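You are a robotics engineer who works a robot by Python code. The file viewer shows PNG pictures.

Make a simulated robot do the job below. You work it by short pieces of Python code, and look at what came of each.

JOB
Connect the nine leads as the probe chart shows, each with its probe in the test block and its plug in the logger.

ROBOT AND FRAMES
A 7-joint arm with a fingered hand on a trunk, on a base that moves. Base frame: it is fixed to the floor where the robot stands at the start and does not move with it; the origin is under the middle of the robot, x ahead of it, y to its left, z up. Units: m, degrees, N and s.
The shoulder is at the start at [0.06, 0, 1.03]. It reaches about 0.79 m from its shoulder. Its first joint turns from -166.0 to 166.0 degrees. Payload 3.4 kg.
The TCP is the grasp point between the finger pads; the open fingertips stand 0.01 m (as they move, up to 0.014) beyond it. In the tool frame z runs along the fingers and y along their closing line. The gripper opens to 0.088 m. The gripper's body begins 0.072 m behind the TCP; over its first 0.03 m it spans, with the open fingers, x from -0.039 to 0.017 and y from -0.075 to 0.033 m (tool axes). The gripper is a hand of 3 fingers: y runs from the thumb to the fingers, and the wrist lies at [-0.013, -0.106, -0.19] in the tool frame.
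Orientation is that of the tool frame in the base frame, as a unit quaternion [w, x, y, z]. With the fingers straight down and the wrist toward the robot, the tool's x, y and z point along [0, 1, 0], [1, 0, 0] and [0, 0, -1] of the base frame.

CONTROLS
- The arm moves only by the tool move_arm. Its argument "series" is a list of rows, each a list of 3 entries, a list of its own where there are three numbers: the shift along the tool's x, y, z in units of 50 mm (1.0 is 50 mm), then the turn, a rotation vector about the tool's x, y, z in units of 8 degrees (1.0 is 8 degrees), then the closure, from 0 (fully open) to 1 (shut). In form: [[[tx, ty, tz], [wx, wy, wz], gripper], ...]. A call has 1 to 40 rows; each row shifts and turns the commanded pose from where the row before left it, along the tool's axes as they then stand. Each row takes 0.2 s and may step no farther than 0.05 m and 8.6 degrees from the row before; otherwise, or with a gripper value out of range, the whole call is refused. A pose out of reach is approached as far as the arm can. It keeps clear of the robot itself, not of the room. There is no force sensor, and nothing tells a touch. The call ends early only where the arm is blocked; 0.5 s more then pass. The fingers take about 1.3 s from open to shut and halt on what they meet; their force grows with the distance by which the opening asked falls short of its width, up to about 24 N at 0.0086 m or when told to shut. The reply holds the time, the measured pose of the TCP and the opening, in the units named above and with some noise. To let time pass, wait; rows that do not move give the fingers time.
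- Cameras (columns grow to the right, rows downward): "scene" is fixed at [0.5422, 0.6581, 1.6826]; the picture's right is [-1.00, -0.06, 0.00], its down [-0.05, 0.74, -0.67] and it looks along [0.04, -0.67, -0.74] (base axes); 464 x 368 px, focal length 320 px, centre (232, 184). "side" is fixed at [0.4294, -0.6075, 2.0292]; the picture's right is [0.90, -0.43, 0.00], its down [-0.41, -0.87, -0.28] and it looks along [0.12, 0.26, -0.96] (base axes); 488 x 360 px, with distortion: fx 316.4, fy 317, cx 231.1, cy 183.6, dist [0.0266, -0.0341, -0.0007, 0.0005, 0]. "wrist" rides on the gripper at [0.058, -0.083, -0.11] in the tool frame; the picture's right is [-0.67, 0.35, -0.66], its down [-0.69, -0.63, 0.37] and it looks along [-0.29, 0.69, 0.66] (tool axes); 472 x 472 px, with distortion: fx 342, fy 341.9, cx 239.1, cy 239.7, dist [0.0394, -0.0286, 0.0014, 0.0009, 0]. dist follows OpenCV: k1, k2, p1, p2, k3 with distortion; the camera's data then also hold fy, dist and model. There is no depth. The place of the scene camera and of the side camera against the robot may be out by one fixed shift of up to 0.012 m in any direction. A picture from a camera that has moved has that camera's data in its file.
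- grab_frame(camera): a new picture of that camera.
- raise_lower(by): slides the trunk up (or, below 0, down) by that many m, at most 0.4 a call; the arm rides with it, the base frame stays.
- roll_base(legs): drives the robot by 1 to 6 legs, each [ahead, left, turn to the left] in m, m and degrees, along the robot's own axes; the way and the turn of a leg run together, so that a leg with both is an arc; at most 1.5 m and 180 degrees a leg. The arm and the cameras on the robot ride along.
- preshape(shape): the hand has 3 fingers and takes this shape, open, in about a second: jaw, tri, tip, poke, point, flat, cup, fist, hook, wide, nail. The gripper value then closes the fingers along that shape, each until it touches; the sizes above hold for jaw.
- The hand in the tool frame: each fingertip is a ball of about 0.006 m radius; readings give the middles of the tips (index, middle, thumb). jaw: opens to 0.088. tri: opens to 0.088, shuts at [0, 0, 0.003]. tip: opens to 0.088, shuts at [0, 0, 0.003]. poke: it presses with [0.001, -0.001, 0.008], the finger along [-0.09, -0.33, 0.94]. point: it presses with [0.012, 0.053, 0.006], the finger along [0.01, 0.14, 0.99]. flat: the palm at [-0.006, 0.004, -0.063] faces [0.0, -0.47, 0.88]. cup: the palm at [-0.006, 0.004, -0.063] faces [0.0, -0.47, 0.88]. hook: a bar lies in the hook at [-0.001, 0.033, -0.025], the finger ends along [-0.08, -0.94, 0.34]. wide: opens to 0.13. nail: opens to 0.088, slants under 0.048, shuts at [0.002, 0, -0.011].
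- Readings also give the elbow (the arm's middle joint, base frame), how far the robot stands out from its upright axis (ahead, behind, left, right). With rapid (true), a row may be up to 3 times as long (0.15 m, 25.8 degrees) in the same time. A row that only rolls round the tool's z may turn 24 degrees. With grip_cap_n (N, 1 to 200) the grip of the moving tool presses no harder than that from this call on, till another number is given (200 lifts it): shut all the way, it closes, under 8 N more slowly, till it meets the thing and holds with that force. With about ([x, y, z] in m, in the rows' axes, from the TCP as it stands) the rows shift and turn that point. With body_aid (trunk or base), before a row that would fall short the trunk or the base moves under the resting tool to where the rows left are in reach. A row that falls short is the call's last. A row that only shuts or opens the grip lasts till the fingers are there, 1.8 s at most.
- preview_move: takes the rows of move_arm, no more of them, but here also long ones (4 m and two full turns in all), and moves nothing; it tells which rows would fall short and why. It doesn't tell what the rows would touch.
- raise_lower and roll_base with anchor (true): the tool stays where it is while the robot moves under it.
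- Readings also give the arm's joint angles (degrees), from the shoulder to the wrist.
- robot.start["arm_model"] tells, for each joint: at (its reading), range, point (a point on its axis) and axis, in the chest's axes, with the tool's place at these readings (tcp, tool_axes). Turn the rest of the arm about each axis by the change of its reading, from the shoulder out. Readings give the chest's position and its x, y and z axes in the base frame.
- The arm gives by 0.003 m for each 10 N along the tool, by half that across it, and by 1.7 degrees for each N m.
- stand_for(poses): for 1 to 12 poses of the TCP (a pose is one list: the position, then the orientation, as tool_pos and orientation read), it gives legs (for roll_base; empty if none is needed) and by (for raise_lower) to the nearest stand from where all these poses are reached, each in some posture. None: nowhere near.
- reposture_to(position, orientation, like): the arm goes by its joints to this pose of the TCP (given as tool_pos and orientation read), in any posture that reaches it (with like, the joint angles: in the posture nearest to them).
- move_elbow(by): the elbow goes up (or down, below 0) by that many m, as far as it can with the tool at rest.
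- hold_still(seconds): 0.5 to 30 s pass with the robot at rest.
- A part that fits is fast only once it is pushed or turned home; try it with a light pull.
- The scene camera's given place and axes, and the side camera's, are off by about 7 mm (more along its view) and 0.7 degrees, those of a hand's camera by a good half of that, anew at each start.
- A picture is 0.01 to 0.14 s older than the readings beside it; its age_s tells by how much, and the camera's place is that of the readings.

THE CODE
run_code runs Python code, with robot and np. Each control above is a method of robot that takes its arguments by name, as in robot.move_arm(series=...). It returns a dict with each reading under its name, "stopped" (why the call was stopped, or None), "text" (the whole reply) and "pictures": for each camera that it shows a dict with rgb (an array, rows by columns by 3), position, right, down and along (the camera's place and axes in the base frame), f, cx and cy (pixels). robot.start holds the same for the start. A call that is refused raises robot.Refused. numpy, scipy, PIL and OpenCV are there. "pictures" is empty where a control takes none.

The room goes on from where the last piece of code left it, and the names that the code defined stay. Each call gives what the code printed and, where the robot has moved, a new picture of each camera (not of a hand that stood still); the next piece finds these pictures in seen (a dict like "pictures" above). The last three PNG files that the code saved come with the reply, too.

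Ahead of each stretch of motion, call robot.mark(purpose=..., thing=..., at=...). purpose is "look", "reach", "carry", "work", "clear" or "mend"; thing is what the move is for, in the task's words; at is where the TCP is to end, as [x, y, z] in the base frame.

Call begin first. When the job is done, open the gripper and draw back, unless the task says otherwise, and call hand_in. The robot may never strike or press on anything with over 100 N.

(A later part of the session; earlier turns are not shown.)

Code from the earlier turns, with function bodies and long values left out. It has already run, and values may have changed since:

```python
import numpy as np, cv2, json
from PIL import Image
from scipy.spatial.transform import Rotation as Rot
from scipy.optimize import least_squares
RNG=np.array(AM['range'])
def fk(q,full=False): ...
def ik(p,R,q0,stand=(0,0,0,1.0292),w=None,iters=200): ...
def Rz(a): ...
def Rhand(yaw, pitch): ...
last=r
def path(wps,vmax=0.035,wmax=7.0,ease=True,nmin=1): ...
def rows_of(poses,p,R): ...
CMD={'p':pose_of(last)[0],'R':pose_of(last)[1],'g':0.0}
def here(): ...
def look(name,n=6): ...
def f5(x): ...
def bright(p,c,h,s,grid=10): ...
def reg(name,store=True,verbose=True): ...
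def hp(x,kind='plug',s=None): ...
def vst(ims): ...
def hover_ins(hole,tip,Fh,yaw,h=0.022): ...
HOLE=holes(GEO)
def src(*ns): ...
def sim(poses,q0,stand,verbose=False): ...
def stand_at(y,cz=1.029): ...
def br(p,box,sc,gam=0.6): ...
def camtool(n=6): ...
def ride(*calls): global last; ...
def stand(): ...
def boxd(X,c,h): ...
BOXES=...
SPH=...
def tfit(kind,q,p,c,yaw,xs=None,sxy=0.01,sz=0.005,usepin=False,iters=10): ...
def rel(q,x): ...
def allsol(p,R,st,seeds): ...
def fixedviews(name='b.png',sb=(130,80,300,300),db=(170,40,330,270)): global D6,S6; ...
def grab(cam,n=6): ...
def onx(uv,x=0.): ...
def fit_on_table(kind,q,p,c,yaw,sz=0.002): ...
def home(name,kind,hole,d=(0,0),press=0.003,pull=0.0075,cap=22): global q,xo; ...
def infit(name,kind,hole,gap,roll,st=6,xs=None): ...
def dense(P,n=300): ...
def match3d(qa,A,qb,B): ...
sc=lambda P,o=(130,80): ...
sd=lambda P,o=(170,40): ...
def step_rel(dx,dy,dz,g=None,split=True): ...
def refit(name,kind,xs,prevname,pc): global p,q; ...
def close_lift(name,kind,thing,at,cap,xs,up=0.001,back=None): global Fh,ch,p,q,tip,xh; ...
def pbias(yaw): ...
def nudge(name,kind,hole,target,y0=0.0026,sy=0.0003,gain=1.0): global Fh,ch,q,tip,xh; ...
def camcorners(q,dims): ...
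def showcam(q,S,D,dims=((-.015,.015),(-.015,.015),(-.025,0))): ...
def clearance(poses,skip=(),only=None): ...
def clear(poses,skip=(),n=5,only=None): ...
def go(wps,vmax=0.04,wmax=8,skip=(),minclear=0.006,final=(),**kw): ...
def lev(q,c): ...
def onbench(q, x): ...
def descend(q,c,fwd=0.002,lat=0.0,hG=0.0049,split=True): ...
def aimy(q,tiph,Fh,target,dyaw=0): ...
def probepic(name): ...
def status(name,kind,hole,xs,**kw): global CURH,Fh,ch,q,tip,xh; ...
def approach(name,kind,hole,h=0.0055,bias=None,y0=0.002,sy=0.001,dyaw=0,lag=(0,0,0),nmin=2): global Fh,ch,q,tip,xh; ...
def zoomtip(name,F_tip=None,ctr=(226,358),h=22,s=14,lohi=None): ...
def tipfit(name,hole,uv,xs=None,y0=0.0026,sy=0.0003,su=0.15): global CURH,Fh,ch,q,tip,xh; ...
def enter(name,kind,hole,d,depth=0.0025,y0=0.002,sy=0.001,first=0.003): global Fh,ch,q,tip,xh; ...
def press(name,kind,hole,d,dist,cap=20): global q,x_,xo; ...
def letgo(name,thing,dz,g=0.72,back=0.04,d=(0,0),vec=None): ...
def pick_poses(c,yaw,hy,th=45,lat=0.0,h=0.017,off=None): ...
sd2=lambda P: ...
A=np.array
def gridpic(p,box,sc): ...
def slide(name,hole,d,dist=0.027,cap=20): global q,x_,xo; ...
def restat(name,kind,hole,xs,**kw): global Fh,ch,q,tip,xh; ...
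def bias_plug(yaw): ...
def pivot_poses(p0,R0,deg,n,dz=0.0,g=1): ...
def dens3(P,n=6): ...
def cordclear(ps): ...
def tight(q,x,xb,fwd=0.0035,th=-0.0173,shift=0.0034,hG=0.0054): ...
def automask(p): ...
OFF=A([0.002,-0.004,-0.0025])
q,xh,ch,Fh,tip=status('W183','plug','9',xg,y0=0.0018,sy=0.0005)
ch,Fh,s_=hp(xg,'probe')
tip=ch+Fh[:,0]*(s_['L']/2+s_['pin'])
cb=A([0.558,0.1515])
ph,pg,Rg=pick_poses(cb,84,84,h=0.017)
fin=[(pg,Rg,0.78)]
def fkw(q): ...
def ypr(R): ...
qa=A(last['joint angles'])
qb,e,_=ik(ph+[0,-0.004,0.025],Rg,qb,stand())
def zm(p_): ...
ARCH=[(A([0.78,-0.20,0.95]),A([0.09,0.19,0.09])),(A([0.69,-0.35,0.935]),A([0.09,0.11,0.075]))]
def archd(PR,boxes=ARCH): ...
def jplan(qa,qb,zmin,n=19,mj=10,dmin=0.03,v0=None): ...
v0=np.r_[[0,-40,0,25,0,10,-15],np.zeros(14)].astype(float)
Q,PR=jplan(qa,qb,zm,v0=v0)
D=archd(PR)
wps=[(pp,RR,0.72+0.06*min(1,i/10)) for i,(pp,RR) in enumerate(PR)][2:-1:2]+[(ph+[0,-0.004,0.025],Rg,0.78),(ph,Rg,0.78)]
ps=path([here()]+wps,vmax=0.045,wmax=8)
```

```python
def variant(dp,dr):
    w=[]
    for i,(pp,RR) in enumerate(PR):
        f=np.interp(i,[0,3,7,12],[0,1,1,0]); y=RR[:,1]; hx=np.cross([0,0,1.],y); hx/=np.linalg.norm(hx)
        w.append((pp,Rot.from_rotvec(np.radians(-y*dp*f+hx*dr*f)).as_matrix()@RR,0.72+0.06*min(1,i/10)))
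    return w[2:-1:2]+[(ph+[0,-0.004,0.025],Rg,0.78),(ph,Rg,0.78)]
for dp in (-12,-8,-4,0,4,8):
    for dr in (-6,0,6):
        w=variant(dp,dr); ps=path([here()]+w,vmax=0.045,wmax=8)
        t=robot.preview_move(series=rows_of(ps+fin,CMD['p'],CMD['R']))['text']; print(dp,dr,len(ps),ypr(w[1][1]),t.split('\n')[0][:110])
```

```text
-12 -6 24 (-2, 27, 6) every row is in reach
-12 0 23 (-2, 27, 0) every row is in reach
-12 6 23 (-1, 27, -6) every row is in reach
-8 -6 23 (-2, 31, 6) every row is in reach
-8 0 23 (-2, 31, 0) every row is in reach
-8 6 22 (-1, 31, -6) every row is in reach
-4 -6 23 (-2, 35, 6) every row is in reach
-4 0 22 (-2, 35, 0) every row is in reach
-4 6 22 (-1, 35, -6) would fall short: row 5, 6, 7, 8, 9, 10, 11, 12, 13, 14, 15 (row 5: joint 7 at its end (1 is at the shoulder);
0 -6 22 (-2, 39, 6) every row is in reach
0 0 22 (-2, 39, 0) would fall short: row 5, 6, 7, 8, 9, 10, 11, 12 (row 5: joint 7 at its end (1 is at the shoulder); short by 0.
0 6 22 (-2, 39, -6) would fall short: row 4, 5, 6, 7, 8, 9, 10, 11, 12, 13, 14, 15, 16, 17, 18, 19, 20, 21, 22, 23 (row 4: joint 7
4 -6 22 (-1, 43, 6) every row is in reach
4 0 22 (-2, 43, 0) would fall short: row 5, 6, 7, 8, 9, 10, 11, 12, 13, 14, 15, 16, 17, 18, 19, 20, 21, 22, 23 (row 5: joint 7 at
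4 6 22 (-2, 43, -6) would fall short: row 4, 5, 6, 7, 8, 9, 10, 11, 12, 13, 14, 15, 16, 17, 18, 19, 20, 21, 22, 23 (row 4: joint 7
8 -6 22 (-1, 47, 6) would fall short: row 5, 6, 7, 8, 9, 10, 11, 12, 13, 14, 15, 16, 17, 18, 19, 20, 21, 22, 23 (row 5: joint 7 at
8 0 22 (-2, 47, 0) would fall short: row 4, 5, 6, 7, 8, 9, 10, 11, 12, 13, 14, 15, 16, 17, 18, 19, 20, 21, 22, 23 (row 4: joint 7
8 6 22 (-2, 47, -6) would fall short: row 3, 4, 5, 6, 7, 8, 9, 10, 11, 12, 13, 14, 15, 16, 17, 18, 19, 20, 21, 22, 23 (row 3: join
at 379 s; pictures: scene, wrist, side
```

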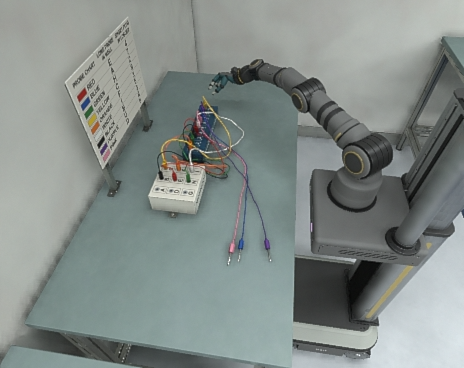

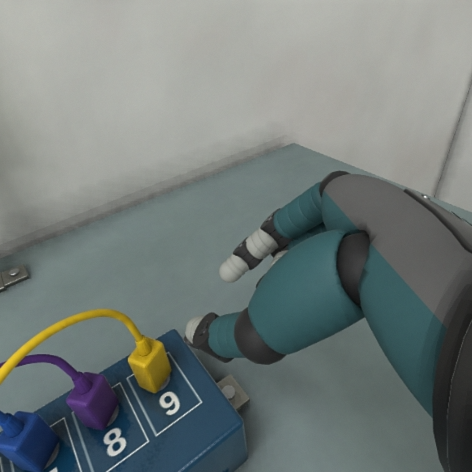

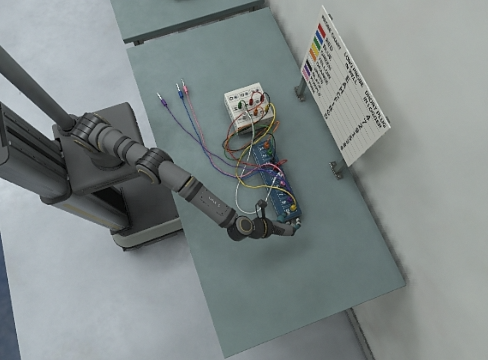

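```python
keepOFF=OFF.copy(); OFF[:]=0
for h in 'ADG':
    for yw in (10,0,-8,-15,-25):
        pi_,Ri=hover_ins(h,tip,Fh,yw,-0.04); o=clearance([(pi_,Ri,0.74)],(),[k for k in SPH if k!='tcp'])
        sols=[]
        for q0 in (qb,A([20,20,10,90,-40,50,140.]),A([-20,40,50,90,-80,50,140.]),A([40,40,-50,90,0,50,140.])):
            qq,e,el=ik(pi_,Ri,q0,stand()); sols.append((round(e*1000,1),qq.round(0).tolist()))
        print(h,yw,[(round(a*1000),b,c_) for a,b,c_,d in o[:2]],sols[1],sols[2],sols[3])
OFF[:]=keepOFF
```

```text
A 10 [(0, 'mid', 'E'), (7, 'index', 'B')] (np.float64(0.0), [-54.0, 60.0, -53.0, 92.0, -47.0, 11.0, 172.0]) (np.float64(0.0), [29.0, 70.0, 66.0, 92.0, -133.0, 73.0, 172.0]) (np.float64(0.0), [-56.0, 63.0, -56.0, 92.0, -31.0, 9.0, 159.0])
A 0 [(3, 'mid', 'E'), (12, 'index', 'B')] (np.float64(0.0), [-49.0, 58.0, -43.0, 85.0, -46.0, 28.0, 172.0]) (np.float64(0.0), [24.0, 77.0, 70.0, 85.0, -134.0, 85.0, 172.0]) (np.float64(0.0), [-55.0, 64.0, -54.0, 85.0, -25.0, 24.0, 159.0])
A -8 [(8, 'mid', 'E'), (12, 'index', 'E')] (np.float64(0.0), [-44.0, 59.0, -36.0, 77.0, -44.0, 40.0, 172.0]) (np.float64(0.0), [19.0, 82.0, 74.0, 77.0, -136.0, 93.0, 172.0]) (np.float64(0.0), [-53.0, 67.0, -53.0, 77.0, -19.0, 35.0, 159.0])
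A -15 [(12, 'index', 'E'), (12, 'mid', 'E')] (np.float64(0.0), [-41.0, 62.0, -31.0, 68.0, -42.0, 51.0, 172.0]) (np.float64(0.0), [14.0, 85.0, 76.0, 68.0, -137.0, 99.0, 172.0]) (np.float64(0.0), [-51.0, 70.0, -52.0, 68.0, -16.0, 46.0, 159.0])
A -25 [(15, 'index', 'E'), (20, 'mid', 'E')] (np.float64(0.0), [-35.0, 68.0, -25.0, 52.0, -41.0, 67.0, 172.0]) (np.float64(0.0), [-35.0, 68.0, -24.0, 52.0, -41.0, 67.0, 172.0]) (np.float64(0.0), [-46.0, 77.0, -54.0, 52.0, -9.0, 62.0, 160.0])
D 10 [(0, 'mid', 'H'), (7, 'index', 'E')] (np.float64(0.0), [-67.0, 61.0, -62.0, 105.0, -40.0, 4.0, 172.0]) (np.float64(0.0), [37.0, 76.0, 74.0, 105.0, -140.0, 83.0, 172.0]) (np.float64(0.0), [-67.0, 62.0, -63.0, 105.0, -29.0, 4.0, 162.0])
D 0 [(3, 'mid', 'H'), (12, 'index', 'E')] (np.float64(0.0), [-63.0, 58.0, -55.0, 98.0, -37.0, 21.0, 172.0]) (np.float64(0.0), [32.0, 83.0, 78.0, 98.0, -142.0, 96.0, 172.0]) (np.float64(0.0), [-66.0, 62.0, -60.0, 98.0, -24.0, 19.0, 162.0])
D -8 [(8, 'mid', 'H'), (12, 'index', 'H')] (np.float64(0.0), [-59.0, 58.0, -50.0, 92.0, -35.0, 33.0, 172.0]) (np.float64(0.0), [27.0, 89.0, 82.0, 92.0, -145.0, 104.0, 172.0]) (np.float64(0.0), [-64.0, 64.0, -58.0, 92.0, -20.0, 30.0, 162.0])
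D -15 [(12, 'index', 'H'), (12, 'mid', 'H')] (np.float64(0.0), [-56.0, 60.0, -46.0, 85.0, -32.0, 43.0, 172.0]) (np.float64(0.0), [-56.0, 59.0, -46.0, 85.0, -32.0, 43.0, 172.0]) (np.float64(0.0), [-62.0, 67.0, -57.0, 85.0, -14.0, 40.0, 161.0])
D -25 [(15, 'index', 'H'), (20, 'mid', 'H')] (np.float64(0.0), [-51.0, 64.0, -43.0, 73.0, -27.0, 57.0, 172.0]) (np.float64(0.0), [-51.0, 64.0, -43.0, 73.0, -27.0, 57.0, 172.0]) (np.float64(0.0), [-57.0, 70.0, -56.0, 73.0, -10.0, 55.0, 163.0])
G 10 [(7, 'index', 'H'), (16, 'mid', 'H')] (np.float64(0.0), [-78.0, 63.0, -68.0, 117.0, -35.0, 0.0, 172.0]) (np.float64(0.0), [44.0, 81.0, 78.0, 117.0, -145.0, 92.0, 172.0]) (np.float64(0.0), [-78.0, 63.0, -68.0, 117.0, -29.0, 0.0, 166.0])
G 0 [(12, 'index', 'H'), (21, 'thumb2', 'block')] (np.float64(0.0), [-75.0, 59.0, -62.0, 110.0, -32.0, 17.0, 172.0]) (np.float64(0.0), [38.0, 89.0, 83.0, 110.0, -148.0, 105.0, 172.0]) (np.float64(0.0), [-76.0, 61.0, -64.0, 110.0, -23.0, 15.0, 164.0])
G -8 [(17, 'index', 'H'), (21, 'thumb2', 'block')] (np.float64(0.0), [-72.0, 58.0, -58.0, 104.0, -29.0, 28.0, 172.0]) (np.float64(0.0), [-72.0, 58.0, -58.0, 104.0, -29.0, 28.0, 172.0]) (np.float64(0.0), [-74.0, 62.0, -62.0, 104.0, -17.0, 27.0, 163.0])
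G -15 [(21, 'thumb2', 'block'), (21, 'index', 'H')] (np.float64(0.0), [-68.0, 59.0, -55.0, 98.0, -26.0, 38.0, 172.0]) (np.float64(0.0), [-68.0, 59.0, -55.0, 98.0, -26.0, 38.0, 172.0]) (np.float64(0.0), [-72.0, 64.0, -61.0, 98.0, -14.0, 36.0, 164.0])
G -25 [(21, 'thumb2', 'block'), (25, 'mid', 'block')] (np.float64(0.0), [-64.0, 62.0, -52.0, 88.0, -20.0, 52.0, 172.0]) (np.float64(0.0), [-64.0, 62.0, -52.0, 88.0, -20.0, 52.0, 172.0]) (np.float64(0.0), [-68.0, 67.0, -60.0, 88.0, -8.0, 50.0, 165.0])
at 379 s; pictures: none, as the robot has not moved
```

```python
w=variant(-6,-2); ps=path([here()]+w,vmax=0.045,wmax=8); print(archd([(a,b) for a,b,g in ps]).min(1).round(3))
keepOFF=OFF.copy(); OFF[:]=[0.0035,-0.002,-0.001]
for yw in (-5,-15):
    pi_,Ri=hover_ins('A',tip,Fh,yw,0.02)
    w2=[(pg+[0,-0.012,0.042],Rg,1),(A([0.585,0.06,1.02]),Rhand(-78,105),1),(A([0.66,-0.02,1.13]),Rhand(-50,70),1),(A([0.77,-0.02,1.11]),Rhand(-25,48),1),(pi_+[0,0,0.03],Ri,1),(pi_,Ri,1),(pi_+[0,0,-0.066],Ri,1)]
    p2=path([(pg,Rg,1)]+w2,vmax=0.045,wmax=8)
    al=ps[1::2]+[ps[-1],(pg,Rg,1)]+p2; print(len(al),robot.preview_move(series=rows_of(al,CMD['p'],CMD['R'])[:40])['text'])
sim(p2,qb,stand(),True)
OFF[:]=keepOFF
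```

```text
[0.026 0.025 0.029 0.032 0.035 0.029 0.024 0.036 0.043 0.041 0.038 0.043 0.066 0.096 0.107 0.112 0.088 0.06  0.039 0.039 0.026 0.006 0.005]
34 every row is in reach
fingertips at the last pose, as now bent (base frame): [[0.836, -0.017, 0.94], [0.799, 0.007, 0.962], [0.838, 0.02, 0.94]]
34 every row is in reach
fingertips at the last pose, as now bent (base frame): [[0.833, -0.016, 0.94], [0.801, 0.014, 0.962], [0.842, 0.02, 0.94]]
[0.557 0.141 0.89 ] [  7.  46.  16.  98.  30.  78. 156.] 0.0 [ 0.43 -0.04  1.25]
[0.557 0.127 0.927] [  6.  40.  16.  98.  28.  83. 160.] 0.0 [ 0.42 -0.04  1.28]
[0.561 0.111 0.954] [  4.  36.  14.  94.  23.  88. 165.] 0.0 [ 0.4  -0.03  1.29]
[0.568 0.094 0.978] [  1.  35.  13.  89.  17.  94. 169.] 0.0 [ 0.4  -0.02  1.29]
[0.576 0.076 0.999] [ -1.  34.  12.  84.  11. 100. 171.] 0.0 [ 0.4  -0.01  1.29]
[0.585 0.06  1.02 ] [ -5.  34.   9.  78.   5. 106. 172.] 0.0 [ 0.4  -0.    1.29]
[0.594 0.043 1.044] [ -7.  33.   9.  75.  -2. 109. 171.] 0.0 [0.39 0.   1.3 ]
[0.605 0.024 1.069] [ -8.  32.   8.  71.  -9. 112. 168.] 0.0 [0.39 0.01 1.3 ]
[0.618 0.007 1.094] [-10.  32.   7.  68. -16. 114. 165.] 0.0 [0.39 0.01 1.3 ]
[ 0.632 -0.008  1.114] [-11.  32.   7.  65. -24. 114. 161.] 0.0 [0.39 0.02 1.3 ]
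[ 0.648 -0.018  1.127] [-13.  32.   6.  63. -31. 113. 158.] 0.0 [0.39 0.02 1.3 ]
[ 0.665 -0.02   1.13 ] [-15.  32.   6.  64. -37. 109. 157.] 0.0 [0.39 0.03 1.3 ]
[ 0.687 -0.02   1.128] [-17.  32.   6.  66. -42. 103. 157.] 0.0 [0.39 0.03 1.3 ]
[ 0.714 -0.02   1.124] [-18.  33.   6.  67. -46.  97. 157.] 0.0 [0.39 0.03 1.3 ]
[ 0.742 -0.02   1.118] [-19.  34.   5.  68. -51.  90. 158.] 0.0 [0.39 0.04 1.29]
[ 0.77 -0.02  1.11] [-19.  35.   4.  70. -57.  82. 159.] 0.0 [0.4  0.04 1.29]
[ 0.804 -0.01   1.086] [-20.  41.   3.  67. -61.  76. 162.] 0.0 [0.41 0.05 1.27]
[0.829 0.002 1.052] [-21.  46.   2.  67. -65.  70. 168.] 0.0 [0.43 0.05 1.25]
[0.831 0.003 1.009] [-31.  50. -14.  70. -58.  60. 172.] 0.0 [0.43 0.08 1.24]
[0.831 0.003 0.965] [-40.  58. -29.  70. -45.  53. 172.] 0.0 [0.43 0.12 1.21]
[0.831 0.003 0.944] [-42.  62. -34.  69. -40.  50. 172.] 0.0 [0.43 0.13 1.19]
at 379 s; pictures: scene, wrist, side
```

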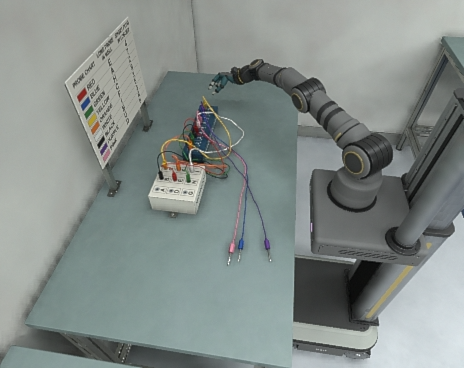

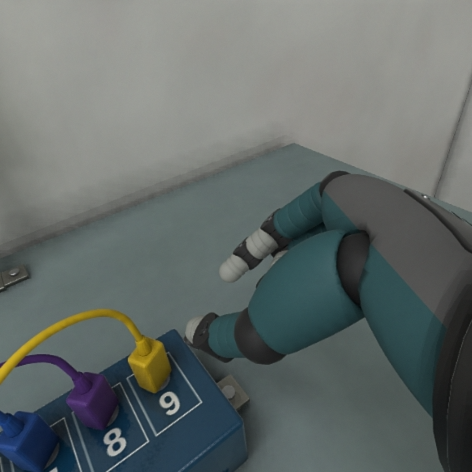

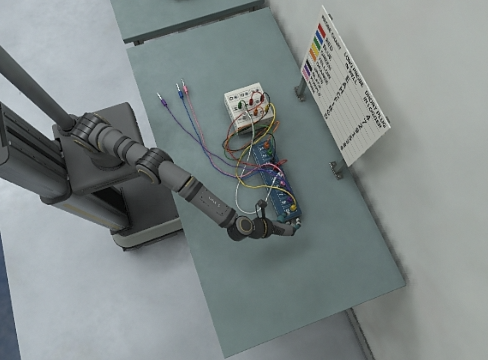

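```python
robot.mark(purpose='reach',thing='blue lead probe',at=list(pg))
go(w,vmax=0.045,final=fin)
p=look('W189',10); q=reg('W189'); pc=CMD['p'].copy()
x,a=fit_on_table('probe',q,p,cb,84); print(x,lev(q,x)[0]*1000)
Image.fromarray(vst([a,bright(p,(200,310),80,5)])).save('a.png')
```

```text
clear mm: [(18, 'tcp', 'table', 22), (29, 'thumb2', 'table', 22), (37, 'index', 'table', 22), (42, 'thumb', 'table', 22), (48, 'mid2', 'table', 22)]
clear mm: [(12, 'thumb2', 'table', 0), (20, 'index', 'table', 0), (25, 'thumb', 'table', 0), (31, 'mid2', 'table', 0), (33, 'mid', 'table', 0)]
[23 rows] t=384.4 stop=None pos=[0.5606 0.1439 0.8843] err_mm=[ 4.3  0.5 -1.8] err_deg=[ 0.26  0.32 -0.1 ] gap=0.0175 J=[-31.3, 52.6, -31.3, 95.3, 58.9, 95.7, 138.7] cz=1.1011
W189 cam in tool [ 0.058  -0.0827 -0.1111] rot diff [-0.11  0.01  0.19]
W189 no features; tp-cmd [ 4.2 -0.1 -1. ]
edge [ 0.5564  0.155   0.8657 84.7164] 0.26 83  photo [ 0.5572  0.1536  0.8663 84.8043] sd [0.0003 0.0005 0.0002 0.1543] rms 1.29
[ 0.5572  0.1536  0.8663 84.8043] [  7.7197   4.3227 -16.696 ]
at 384 s; pictures: scene, wrist, side, a.png
```

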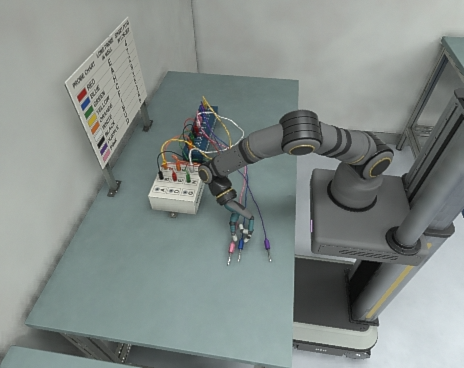

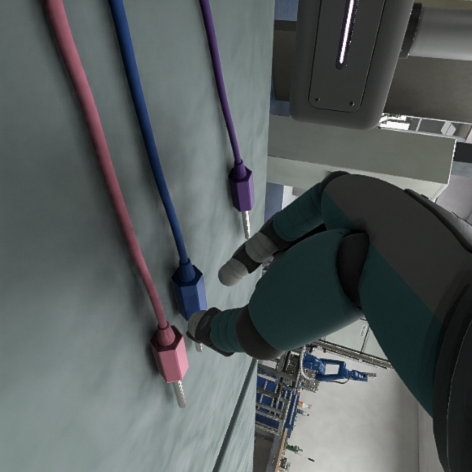

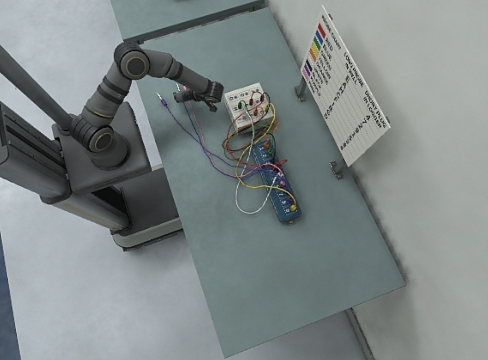

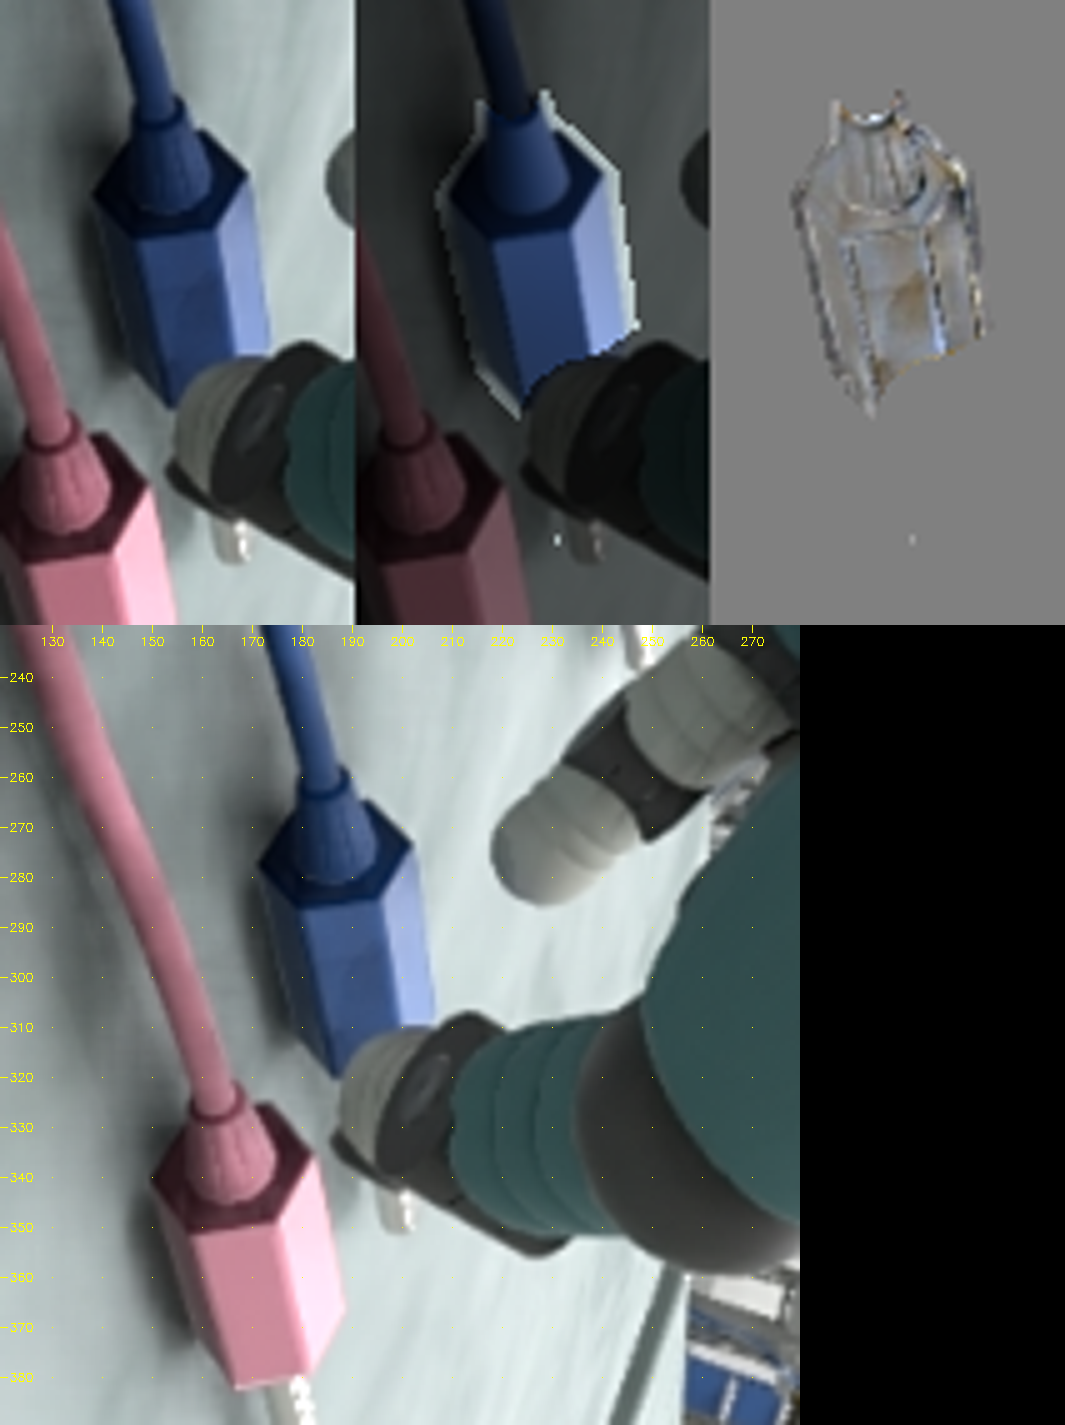

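```python
xb,a2=fit_on_table('probe',q,p,A([0.585,0.168]),82); print(xb,lev(q,xb)[0]*1000)
xp,a3=fit_on_table('probe',q,p,A([0.481,0.148]),99); print(xp)
print(last['text'])
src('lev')
Image.fromarray(vst([a2,a3])).save('a.png')
```

```text
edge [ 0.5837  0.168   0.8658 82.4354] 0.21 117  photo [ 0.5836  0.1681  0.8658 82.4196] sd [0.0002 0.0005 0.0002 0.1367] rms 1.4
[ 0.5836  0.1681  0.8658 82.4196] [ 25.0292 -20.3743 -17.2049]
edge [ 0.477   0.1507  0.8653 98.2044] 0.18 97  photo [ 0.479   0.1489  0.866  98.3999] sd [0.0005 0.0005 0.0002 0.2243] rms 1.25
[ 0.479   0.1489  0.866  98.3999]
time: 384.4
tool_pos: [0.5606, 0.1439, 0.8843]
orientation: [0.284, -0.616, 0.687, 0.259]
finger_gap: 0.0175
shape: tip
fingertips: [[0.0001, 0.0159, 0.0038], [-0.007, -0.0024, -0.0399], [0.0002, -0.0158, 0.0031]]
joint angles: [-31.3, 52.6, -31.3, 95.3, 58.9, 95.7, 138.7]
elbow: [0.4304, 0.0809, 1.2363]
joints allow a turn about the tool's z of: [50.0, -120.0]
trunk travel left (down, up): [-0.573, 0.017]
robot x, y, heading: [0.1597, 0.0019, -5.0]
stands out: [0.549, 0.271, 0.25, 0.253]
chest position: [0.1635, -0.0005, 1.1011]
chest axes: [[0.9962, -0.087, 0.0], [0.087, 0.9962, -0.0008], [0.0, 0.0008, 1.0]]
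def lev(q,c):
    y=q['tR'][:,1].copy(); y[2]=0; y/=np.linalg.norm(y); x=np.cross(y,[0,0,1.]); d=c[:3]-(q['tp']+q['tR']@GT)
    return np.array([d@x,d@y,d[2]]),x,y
at 384 s; pictures: a.png
```

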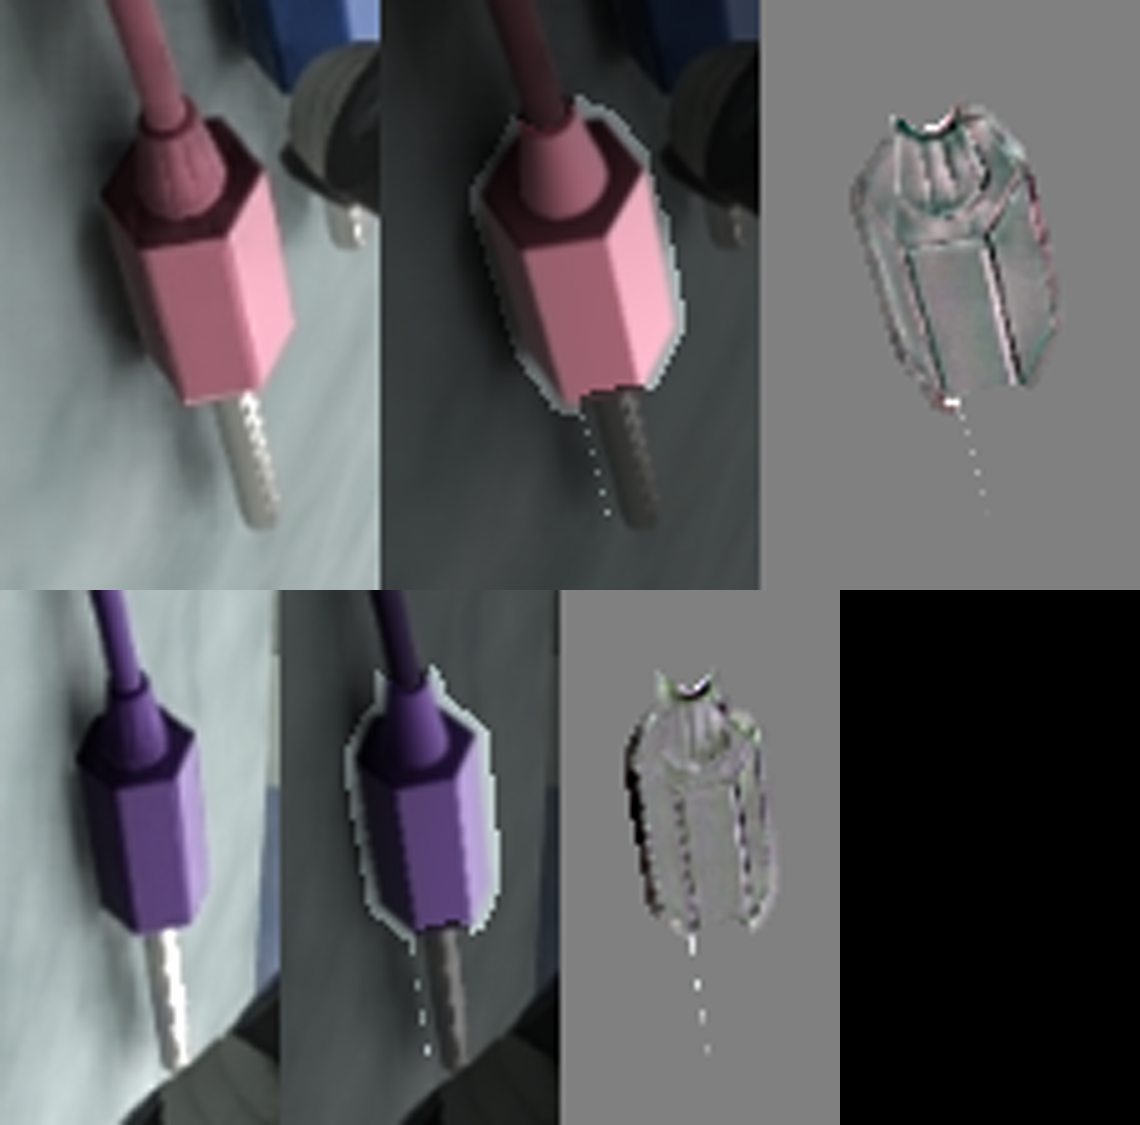

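```python
descend(q,x,fwd=0.0043,lat=-0.0007,hG=0.0047)
o=refit('W190','probe',[x,xb],'W189',pc)
```

```text
end relative to pinch [  7.7   4.3 -16.7]
step [-4.6  3.9  0. ] -18.5
clear mm: [(10, 'thumb2', 'table', 1), (19, 'index', 'table', 1)]
[2 rows] t=385.3 stop=None pos=[0.5567 0.1468 0.8701] err_mm=[ 5.1 -0.6  2.5] err_deg=[ 0.26  0.32 -0.1 ] gap=0.0175 J=[-31.3, 54.4, -30.3, 95.7, 59.8, 94.0, 137.5] cz=1.1011
W190 cam in tool [ 0.0594 -0.0835 -0.11  ] rot diff [0.05 0.16 0.02]
 lag change [ 1.1 -1.6  2.8]
photo [ 0.5582  0.1522  0.8662 84.6737] sd [0.0006 0.001  0.0003 0.8089] rms 1.31
centre in F0 [ 4.5 -0.7 -1.1]
photo [ 0.5846  0.167   0.866  82.8231] sd [0.0001 0.0004 0.0001 0.1259] rms 1.43
centre in F0 [ 22.  -25.4  -1.2]
at 385 s; pictures: scene, wrist, side, a.png
```

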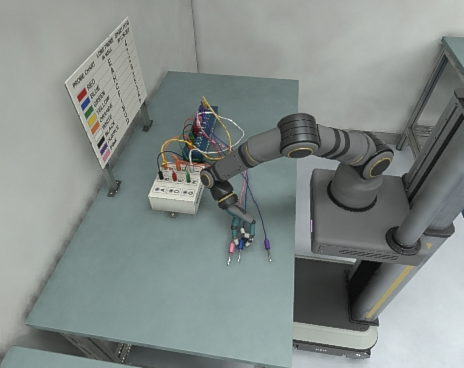

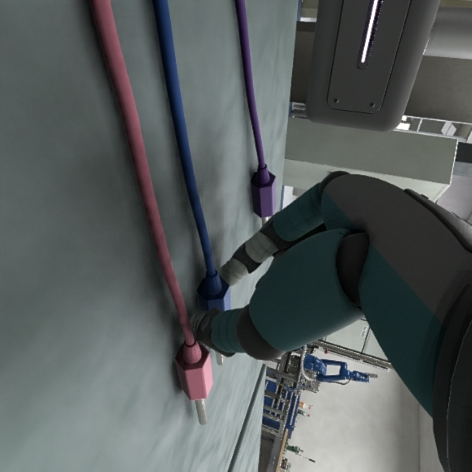

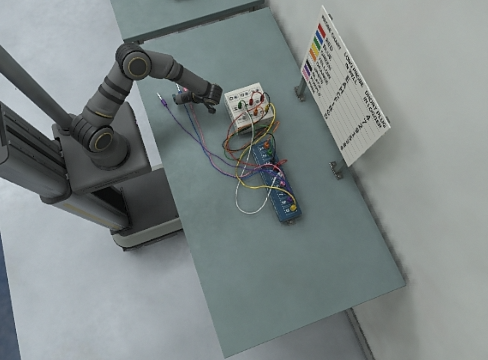

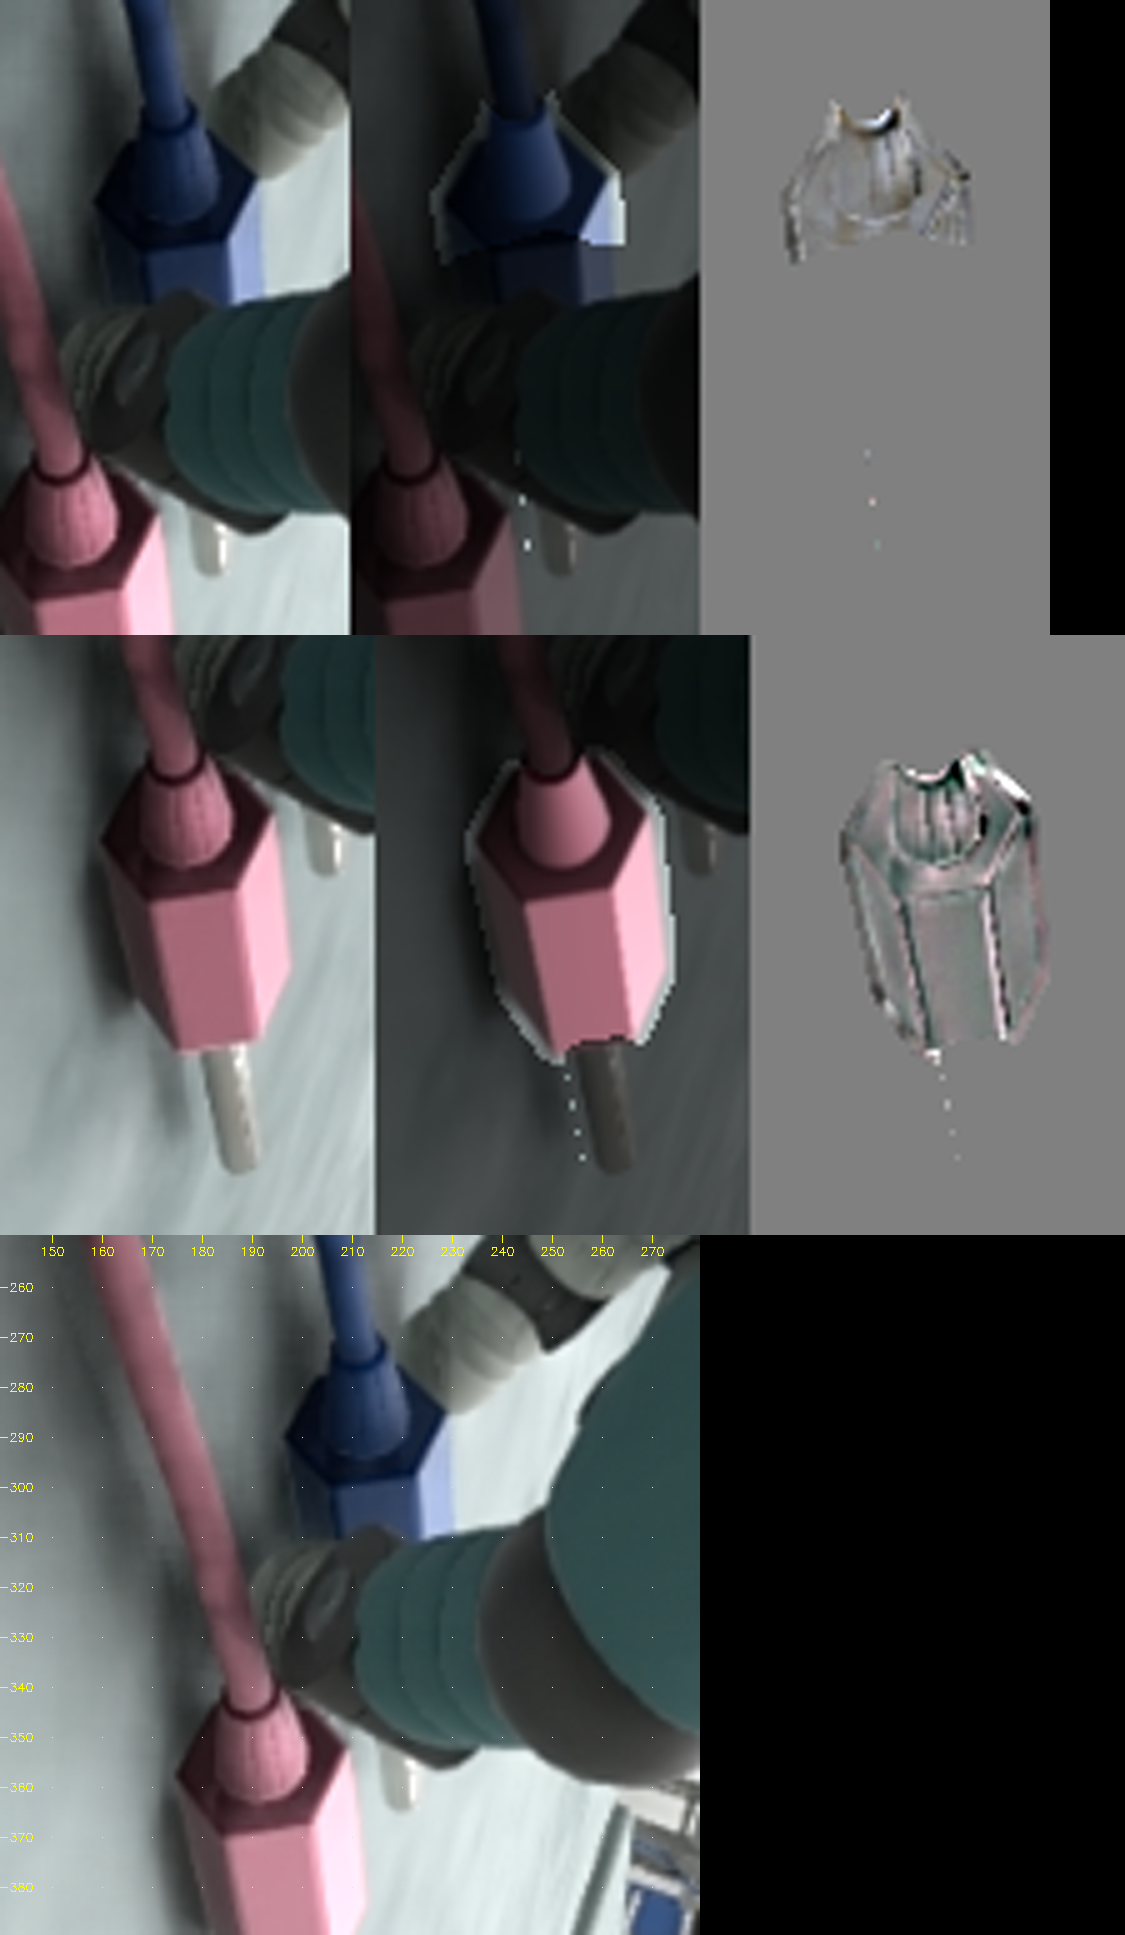

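```python
close_lift('W191','probe','blue lead probe',HOLE['A']+[0,0,0.012],12,[[0.0045,0.0026,-0.0005,r,0,0] for r in (-22,0,22)],up=0.0005)
```

```text
[2 rows] t=386.2 stop=None pos=[0.5553 0.1477 0.8695] err_mm=[3.7 0.3 1.4] err_deg=[ 0.23  0.35 -0.17] gap=0.0152 J=[-31.3, 54.3, -30.3, 95.7, 59.8, 93.9, 137.6] cz=1.1011
[3 rows] t=387.3 stop=None pos=[0.5536 0.1353 0.9118] err_mm=[ 3.2 -0.1  2.2] err_deg=[ 0.23  0.35 -0.17] gap=0.0148 J=[-31.6, 47.4, -32.6, 98.6, 56.4, 96.9, 139.4] cz=1.1011
W191 cam in tool [ 0.0592 -0.0846 -0.1109] rot diff [-0.01 -0.08 -0.03]
mm [ 2.6  0.9 -0.4] deg [-15.7  -0.8   1.1] sd [0.5 0.4 0.2] [0.7 0.1 0.2] rms 1.78 tip [56.6  2.   0.2]
mm [ 4.2  1.5 -0.9] deg [ 2.2 -0.7  1.4] sd [0.5 0.4 0.2] [0.4 0.2 0.2] rms 1.49 tip [58.1  2.8 -0.2]
mm [ 3.6  1.7 -0.8] deg [ 8.9 -0.7  0.9] sd [0.7 0.5 0.3] [0.8 0.2 0.2] rms 1.72 tip [57.6  2.5 -0.1]
at 387 s; pictures: scene, wrist, side, a.png
```

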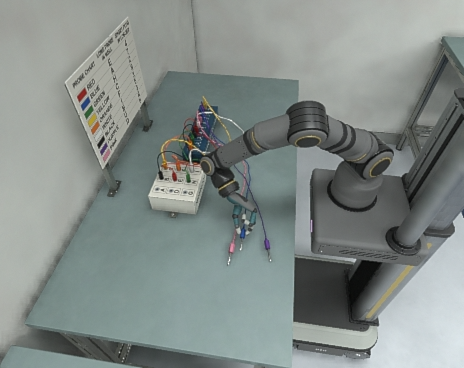

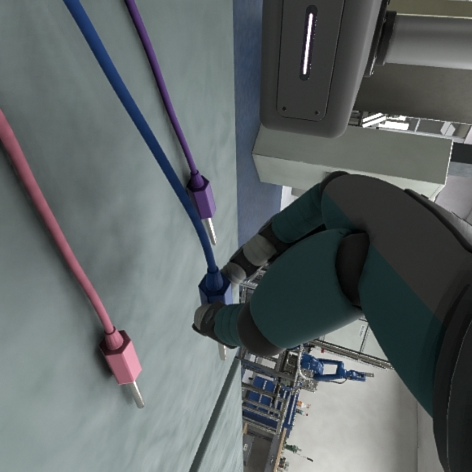

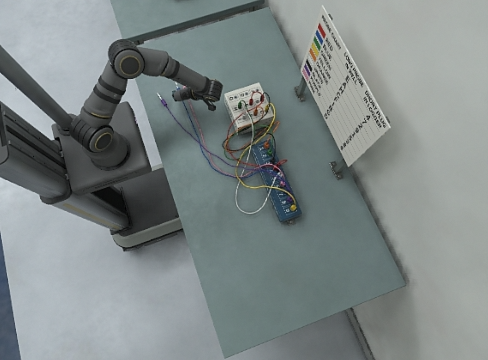

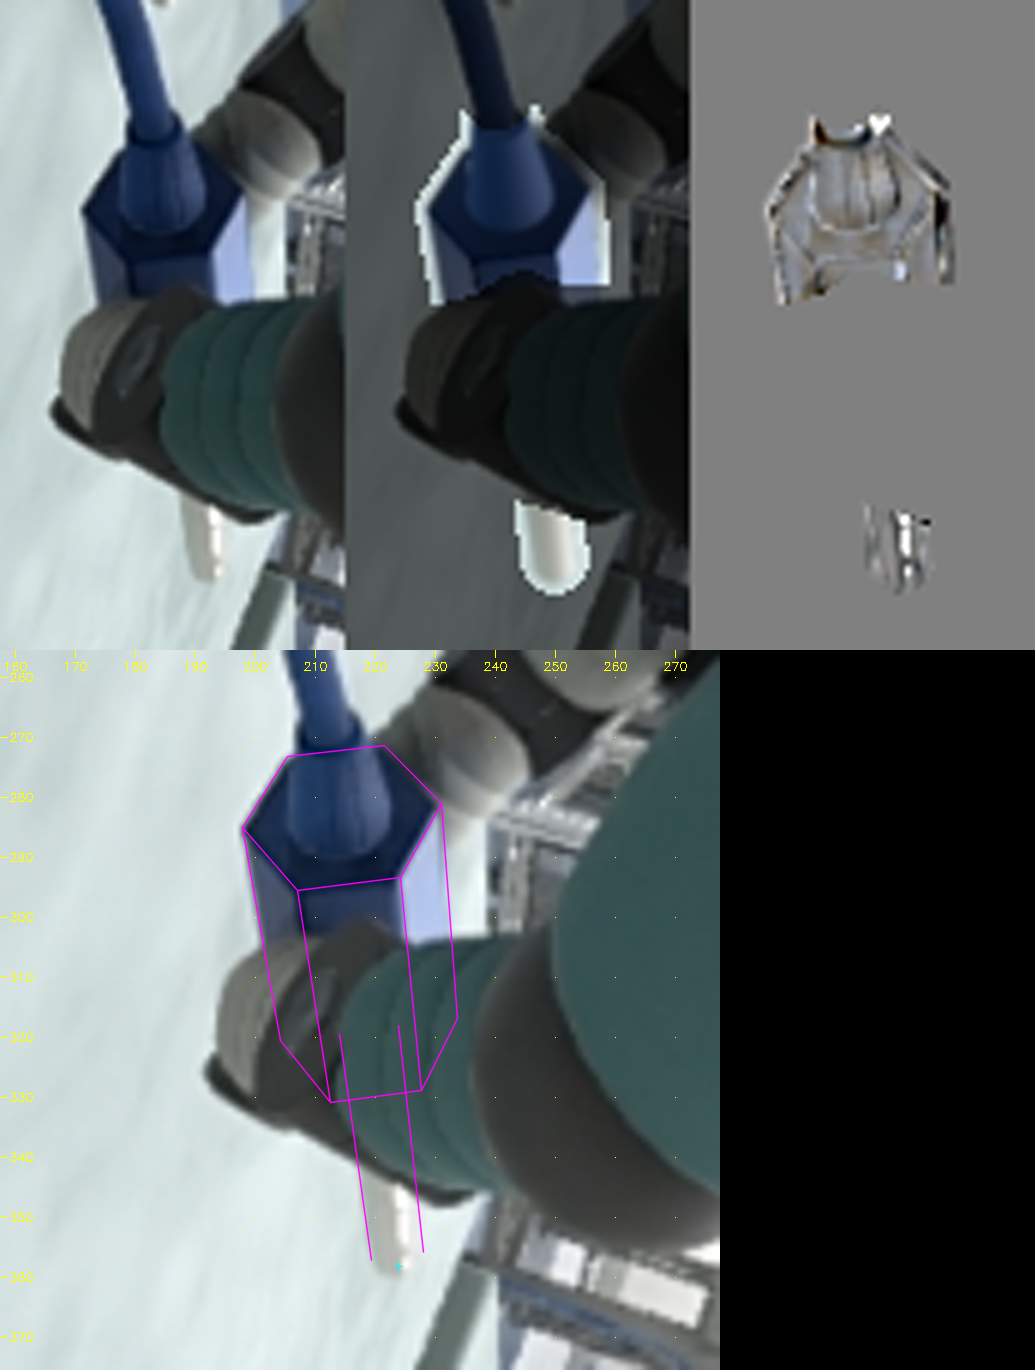

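```python
xg=xh.copy(); xg[4]=-5; ch,Fh,s_=hp(xg,'probe'); tip=ch+Fh[:,0]*(s_['L']/2+s_['pin'])
OFF[:]=[0.003,-0.001,-0.001]
pi_,Ri=hover_ins('A',tip,Fh,-12,0.02)
for ap,Ra in (([0.61,-0.08,1.15],Rhand(-42,68)),([0.62,-0.07,1.15],Rhand(-35,62)),([0.63,-0.07,1.14],Rhand(-30,60))):
    w1=[(A([0.562,0.05,1.02]),Rhand(-72,102),1),(A(ap),Ra,1)]
    w2=[(A([0.75,-0.035,1.125]),Rhand(-20,46),1),(pi_+[-0.004,-0.003,0.04],Ri,1),(pi_,Ri,1)]
    ps=path([here()]+w1+w2,vmax=0.04,wmax=8); fin=[(pi_+[0,0,-0.066],Ri,1)]
    print(len(ps),robot.preview_move(series=rows_of(ps+fin,CMD['p'],CMD['R']))['text'])
sim(ps+fin,last['joint angles'],stand(),True); clear(ps); clear(fin,only=[k for k in SPH if k!='tcp'])
```

```text
20 every row is in reach
fingertips at the last pose, as now bent (base frame): [[0.834, -0.011, 0.941], [0.795, 0.01, 0.967], [0.838, 0.011, 0.941]]
21 every row is in reach
fingertips at the last pose, as now bent (base frame): [[0.834, -0.012, 0.941], [0.795, 0.01, 0.967], [0.839, 0.011, 0.94]]
21 every row is in reach
fingertips at the last pose, as now bent (base frame): [[0.834, -0.012, 0.941], [0.794, 0.01, 0.967], [0.838, 0.011, 0.941]]
[0.551 0.127 0.921] [-34.  45. -34.  99.  53.  97. 141.] 0.0 [0.41 0.08 1.27]
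[0.552 0.111 0.944] [-37.  42. -38.  97.  45.  98. 144.] 0.0 [0.4  0.08 1.28]
[0.554 0.094 0.966] [-39.  40. -40.  94.  38. 101. 147.] 0.0 [0.39 0.08 1.29]
[0.556 0.078 0.987] [-42.  38. -42.  91.  31. 103. 148.] 0.0 [0.38 0.08 1.29]
[0.56  0.061 1.007] [-44.  37. -44.  88.  24. 105. 149.] 0.0 [0.38 0.09 1.29]
[0.563 0.045 1.026] [-47.  36. -46.  87.  17. 105. 149.] 0.0 [0.37 0.09 1.3 ]
[0.568 0.026 1.046] [-50.  32. -48.  88.  10. 103. 147.] 0.0 [0.35 0.09 1.31]
[0.573 0.005 1.068] [-53.  28. -50.  88.   2. 101. 145.] 0.0 [0.34 0.08 1.32]
[ 0.581 -0.016  1.089] [-56.  25. -52.  90.  -5.  98. 143.] 0.0 [0.33 0.08 1.33]
[ 0.59  -0.036  1.108] [-59.  21. -54.  91. -13.  94. 142.] 0.0 [0.31 0.07 1.34]
[ 0.6   -0.053  1.124] [-62.  18. -55.  93. -21.  90. 142.] 0.0 [0.3  0.06 1.34]
[ 0.613 -0.064  1.135] [-65.  15. -56.  95. -28.  85. 143.] 0.0 [0.29 0.05 1.35]
[ 0.627 -0.07   1.14 ] [-68.  13. -57.  99. -35.  80. 145.] 0.0 [0.29 0.05 1.35]
[ 0.659 -0.064  1.138] [-66.  17. -56.  97. -36.  73. 146.] 0.0 [0.29 0.06 1.34]
[ 0.696 -0.053  1.134] [-62.  24. -55.  92. -33.  68. 146.] 0.0 [0.32 0.08 1.33]
[ 0.733 -0.041  1.129] [-59.  31. -53.  86. -31.  64. 146.] 0.0 [0.34 0.1  1.31]
[ 0.768 -0.028  1.118] [-55.  37. -50.  81. -30.  59. 147.] 0.0 [0.36 0.11 1.3 ]
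[ 0.798 -0.016  1.096] [-52.  43. -48.  76. -28.  56. 148.] 0.0 [0.38 0.12 1.27]
[ 0.821 -0.005  1.066] [-50.  49. -47.  74. -27.  51. 151.] 0.0 [0.39 0.13 1.25]
[0.83  0.    1.029] [-49.  54. -46.  74. -27.  47. 156.] 0.0 [0.4  0.13 1.24]
[0.831 0.001 1.009] [-49.  56. -46.  74. -27.  45. 157.] 0.0 [0.41 0.14 1.23]
[0.831 0.001 0.943] [-49.  65. -45.  73. -27.  41. 164.] 0.0 [0.42 0.15 1.19]
clear mm: [(54, 'tcp', 'table', 0), (59, 'mid', 'E', 20), (59, 'tcp', 'B', 20), (64, 'thumb2', 'table', 0), (64, 'index', 'E', 20)]
clear mm: [(7, 'index', 'E', 0), (8, 'mid', 'E', 0), (17, 'thumb2', 'block', 0), (19, 'mid', 'block', 0), (20, 'index', 'B', 0)]
at 387 s; pictures: scene, wrist, side
```

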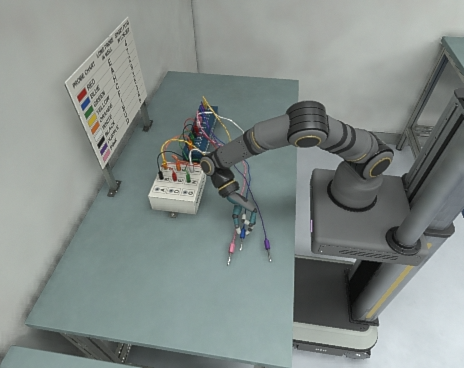

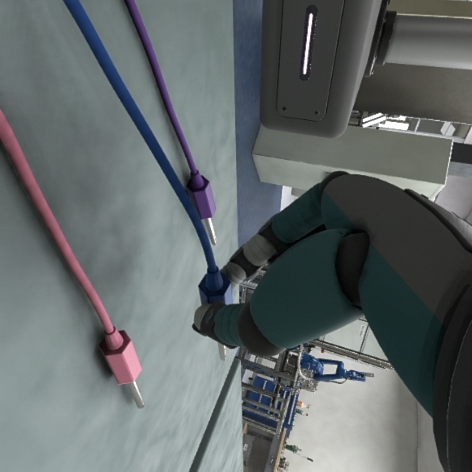

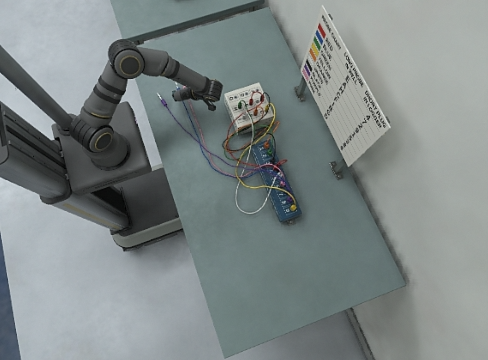

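```python
w1=[(A([0.560,0.05,1.02]),Rhand(-72,102),1),(A([0.605,-0.075,1.145]),Rhand(-42,68),1)]
go(w1,vmax=0.04)
fixedviews('b.png',sb=(130,60,300,300))
```

```text
clear mm: [(52, 'tcp', 'table', 0), (63, 'thumb2', 'table', 0), (67, 'cam', 'block', 0), (72, 'index', 'table', 0), (78, 'thumb', 'table', 0)]
[12 rows] t=390.3 stop=None pos=[ 0.6084 -0.0762  1.1447] err_mm=[ 3.4 -1.2 -0.3] err_deg=[ 0.41  0.45 -0.37] gap=0.0 J=[-59.7, 20.1, -57.0, 89.0, -23.6, 91.1, 139.1] cz=1.0995
at 390 s; pictures: scene, wrist, side, b.png
```

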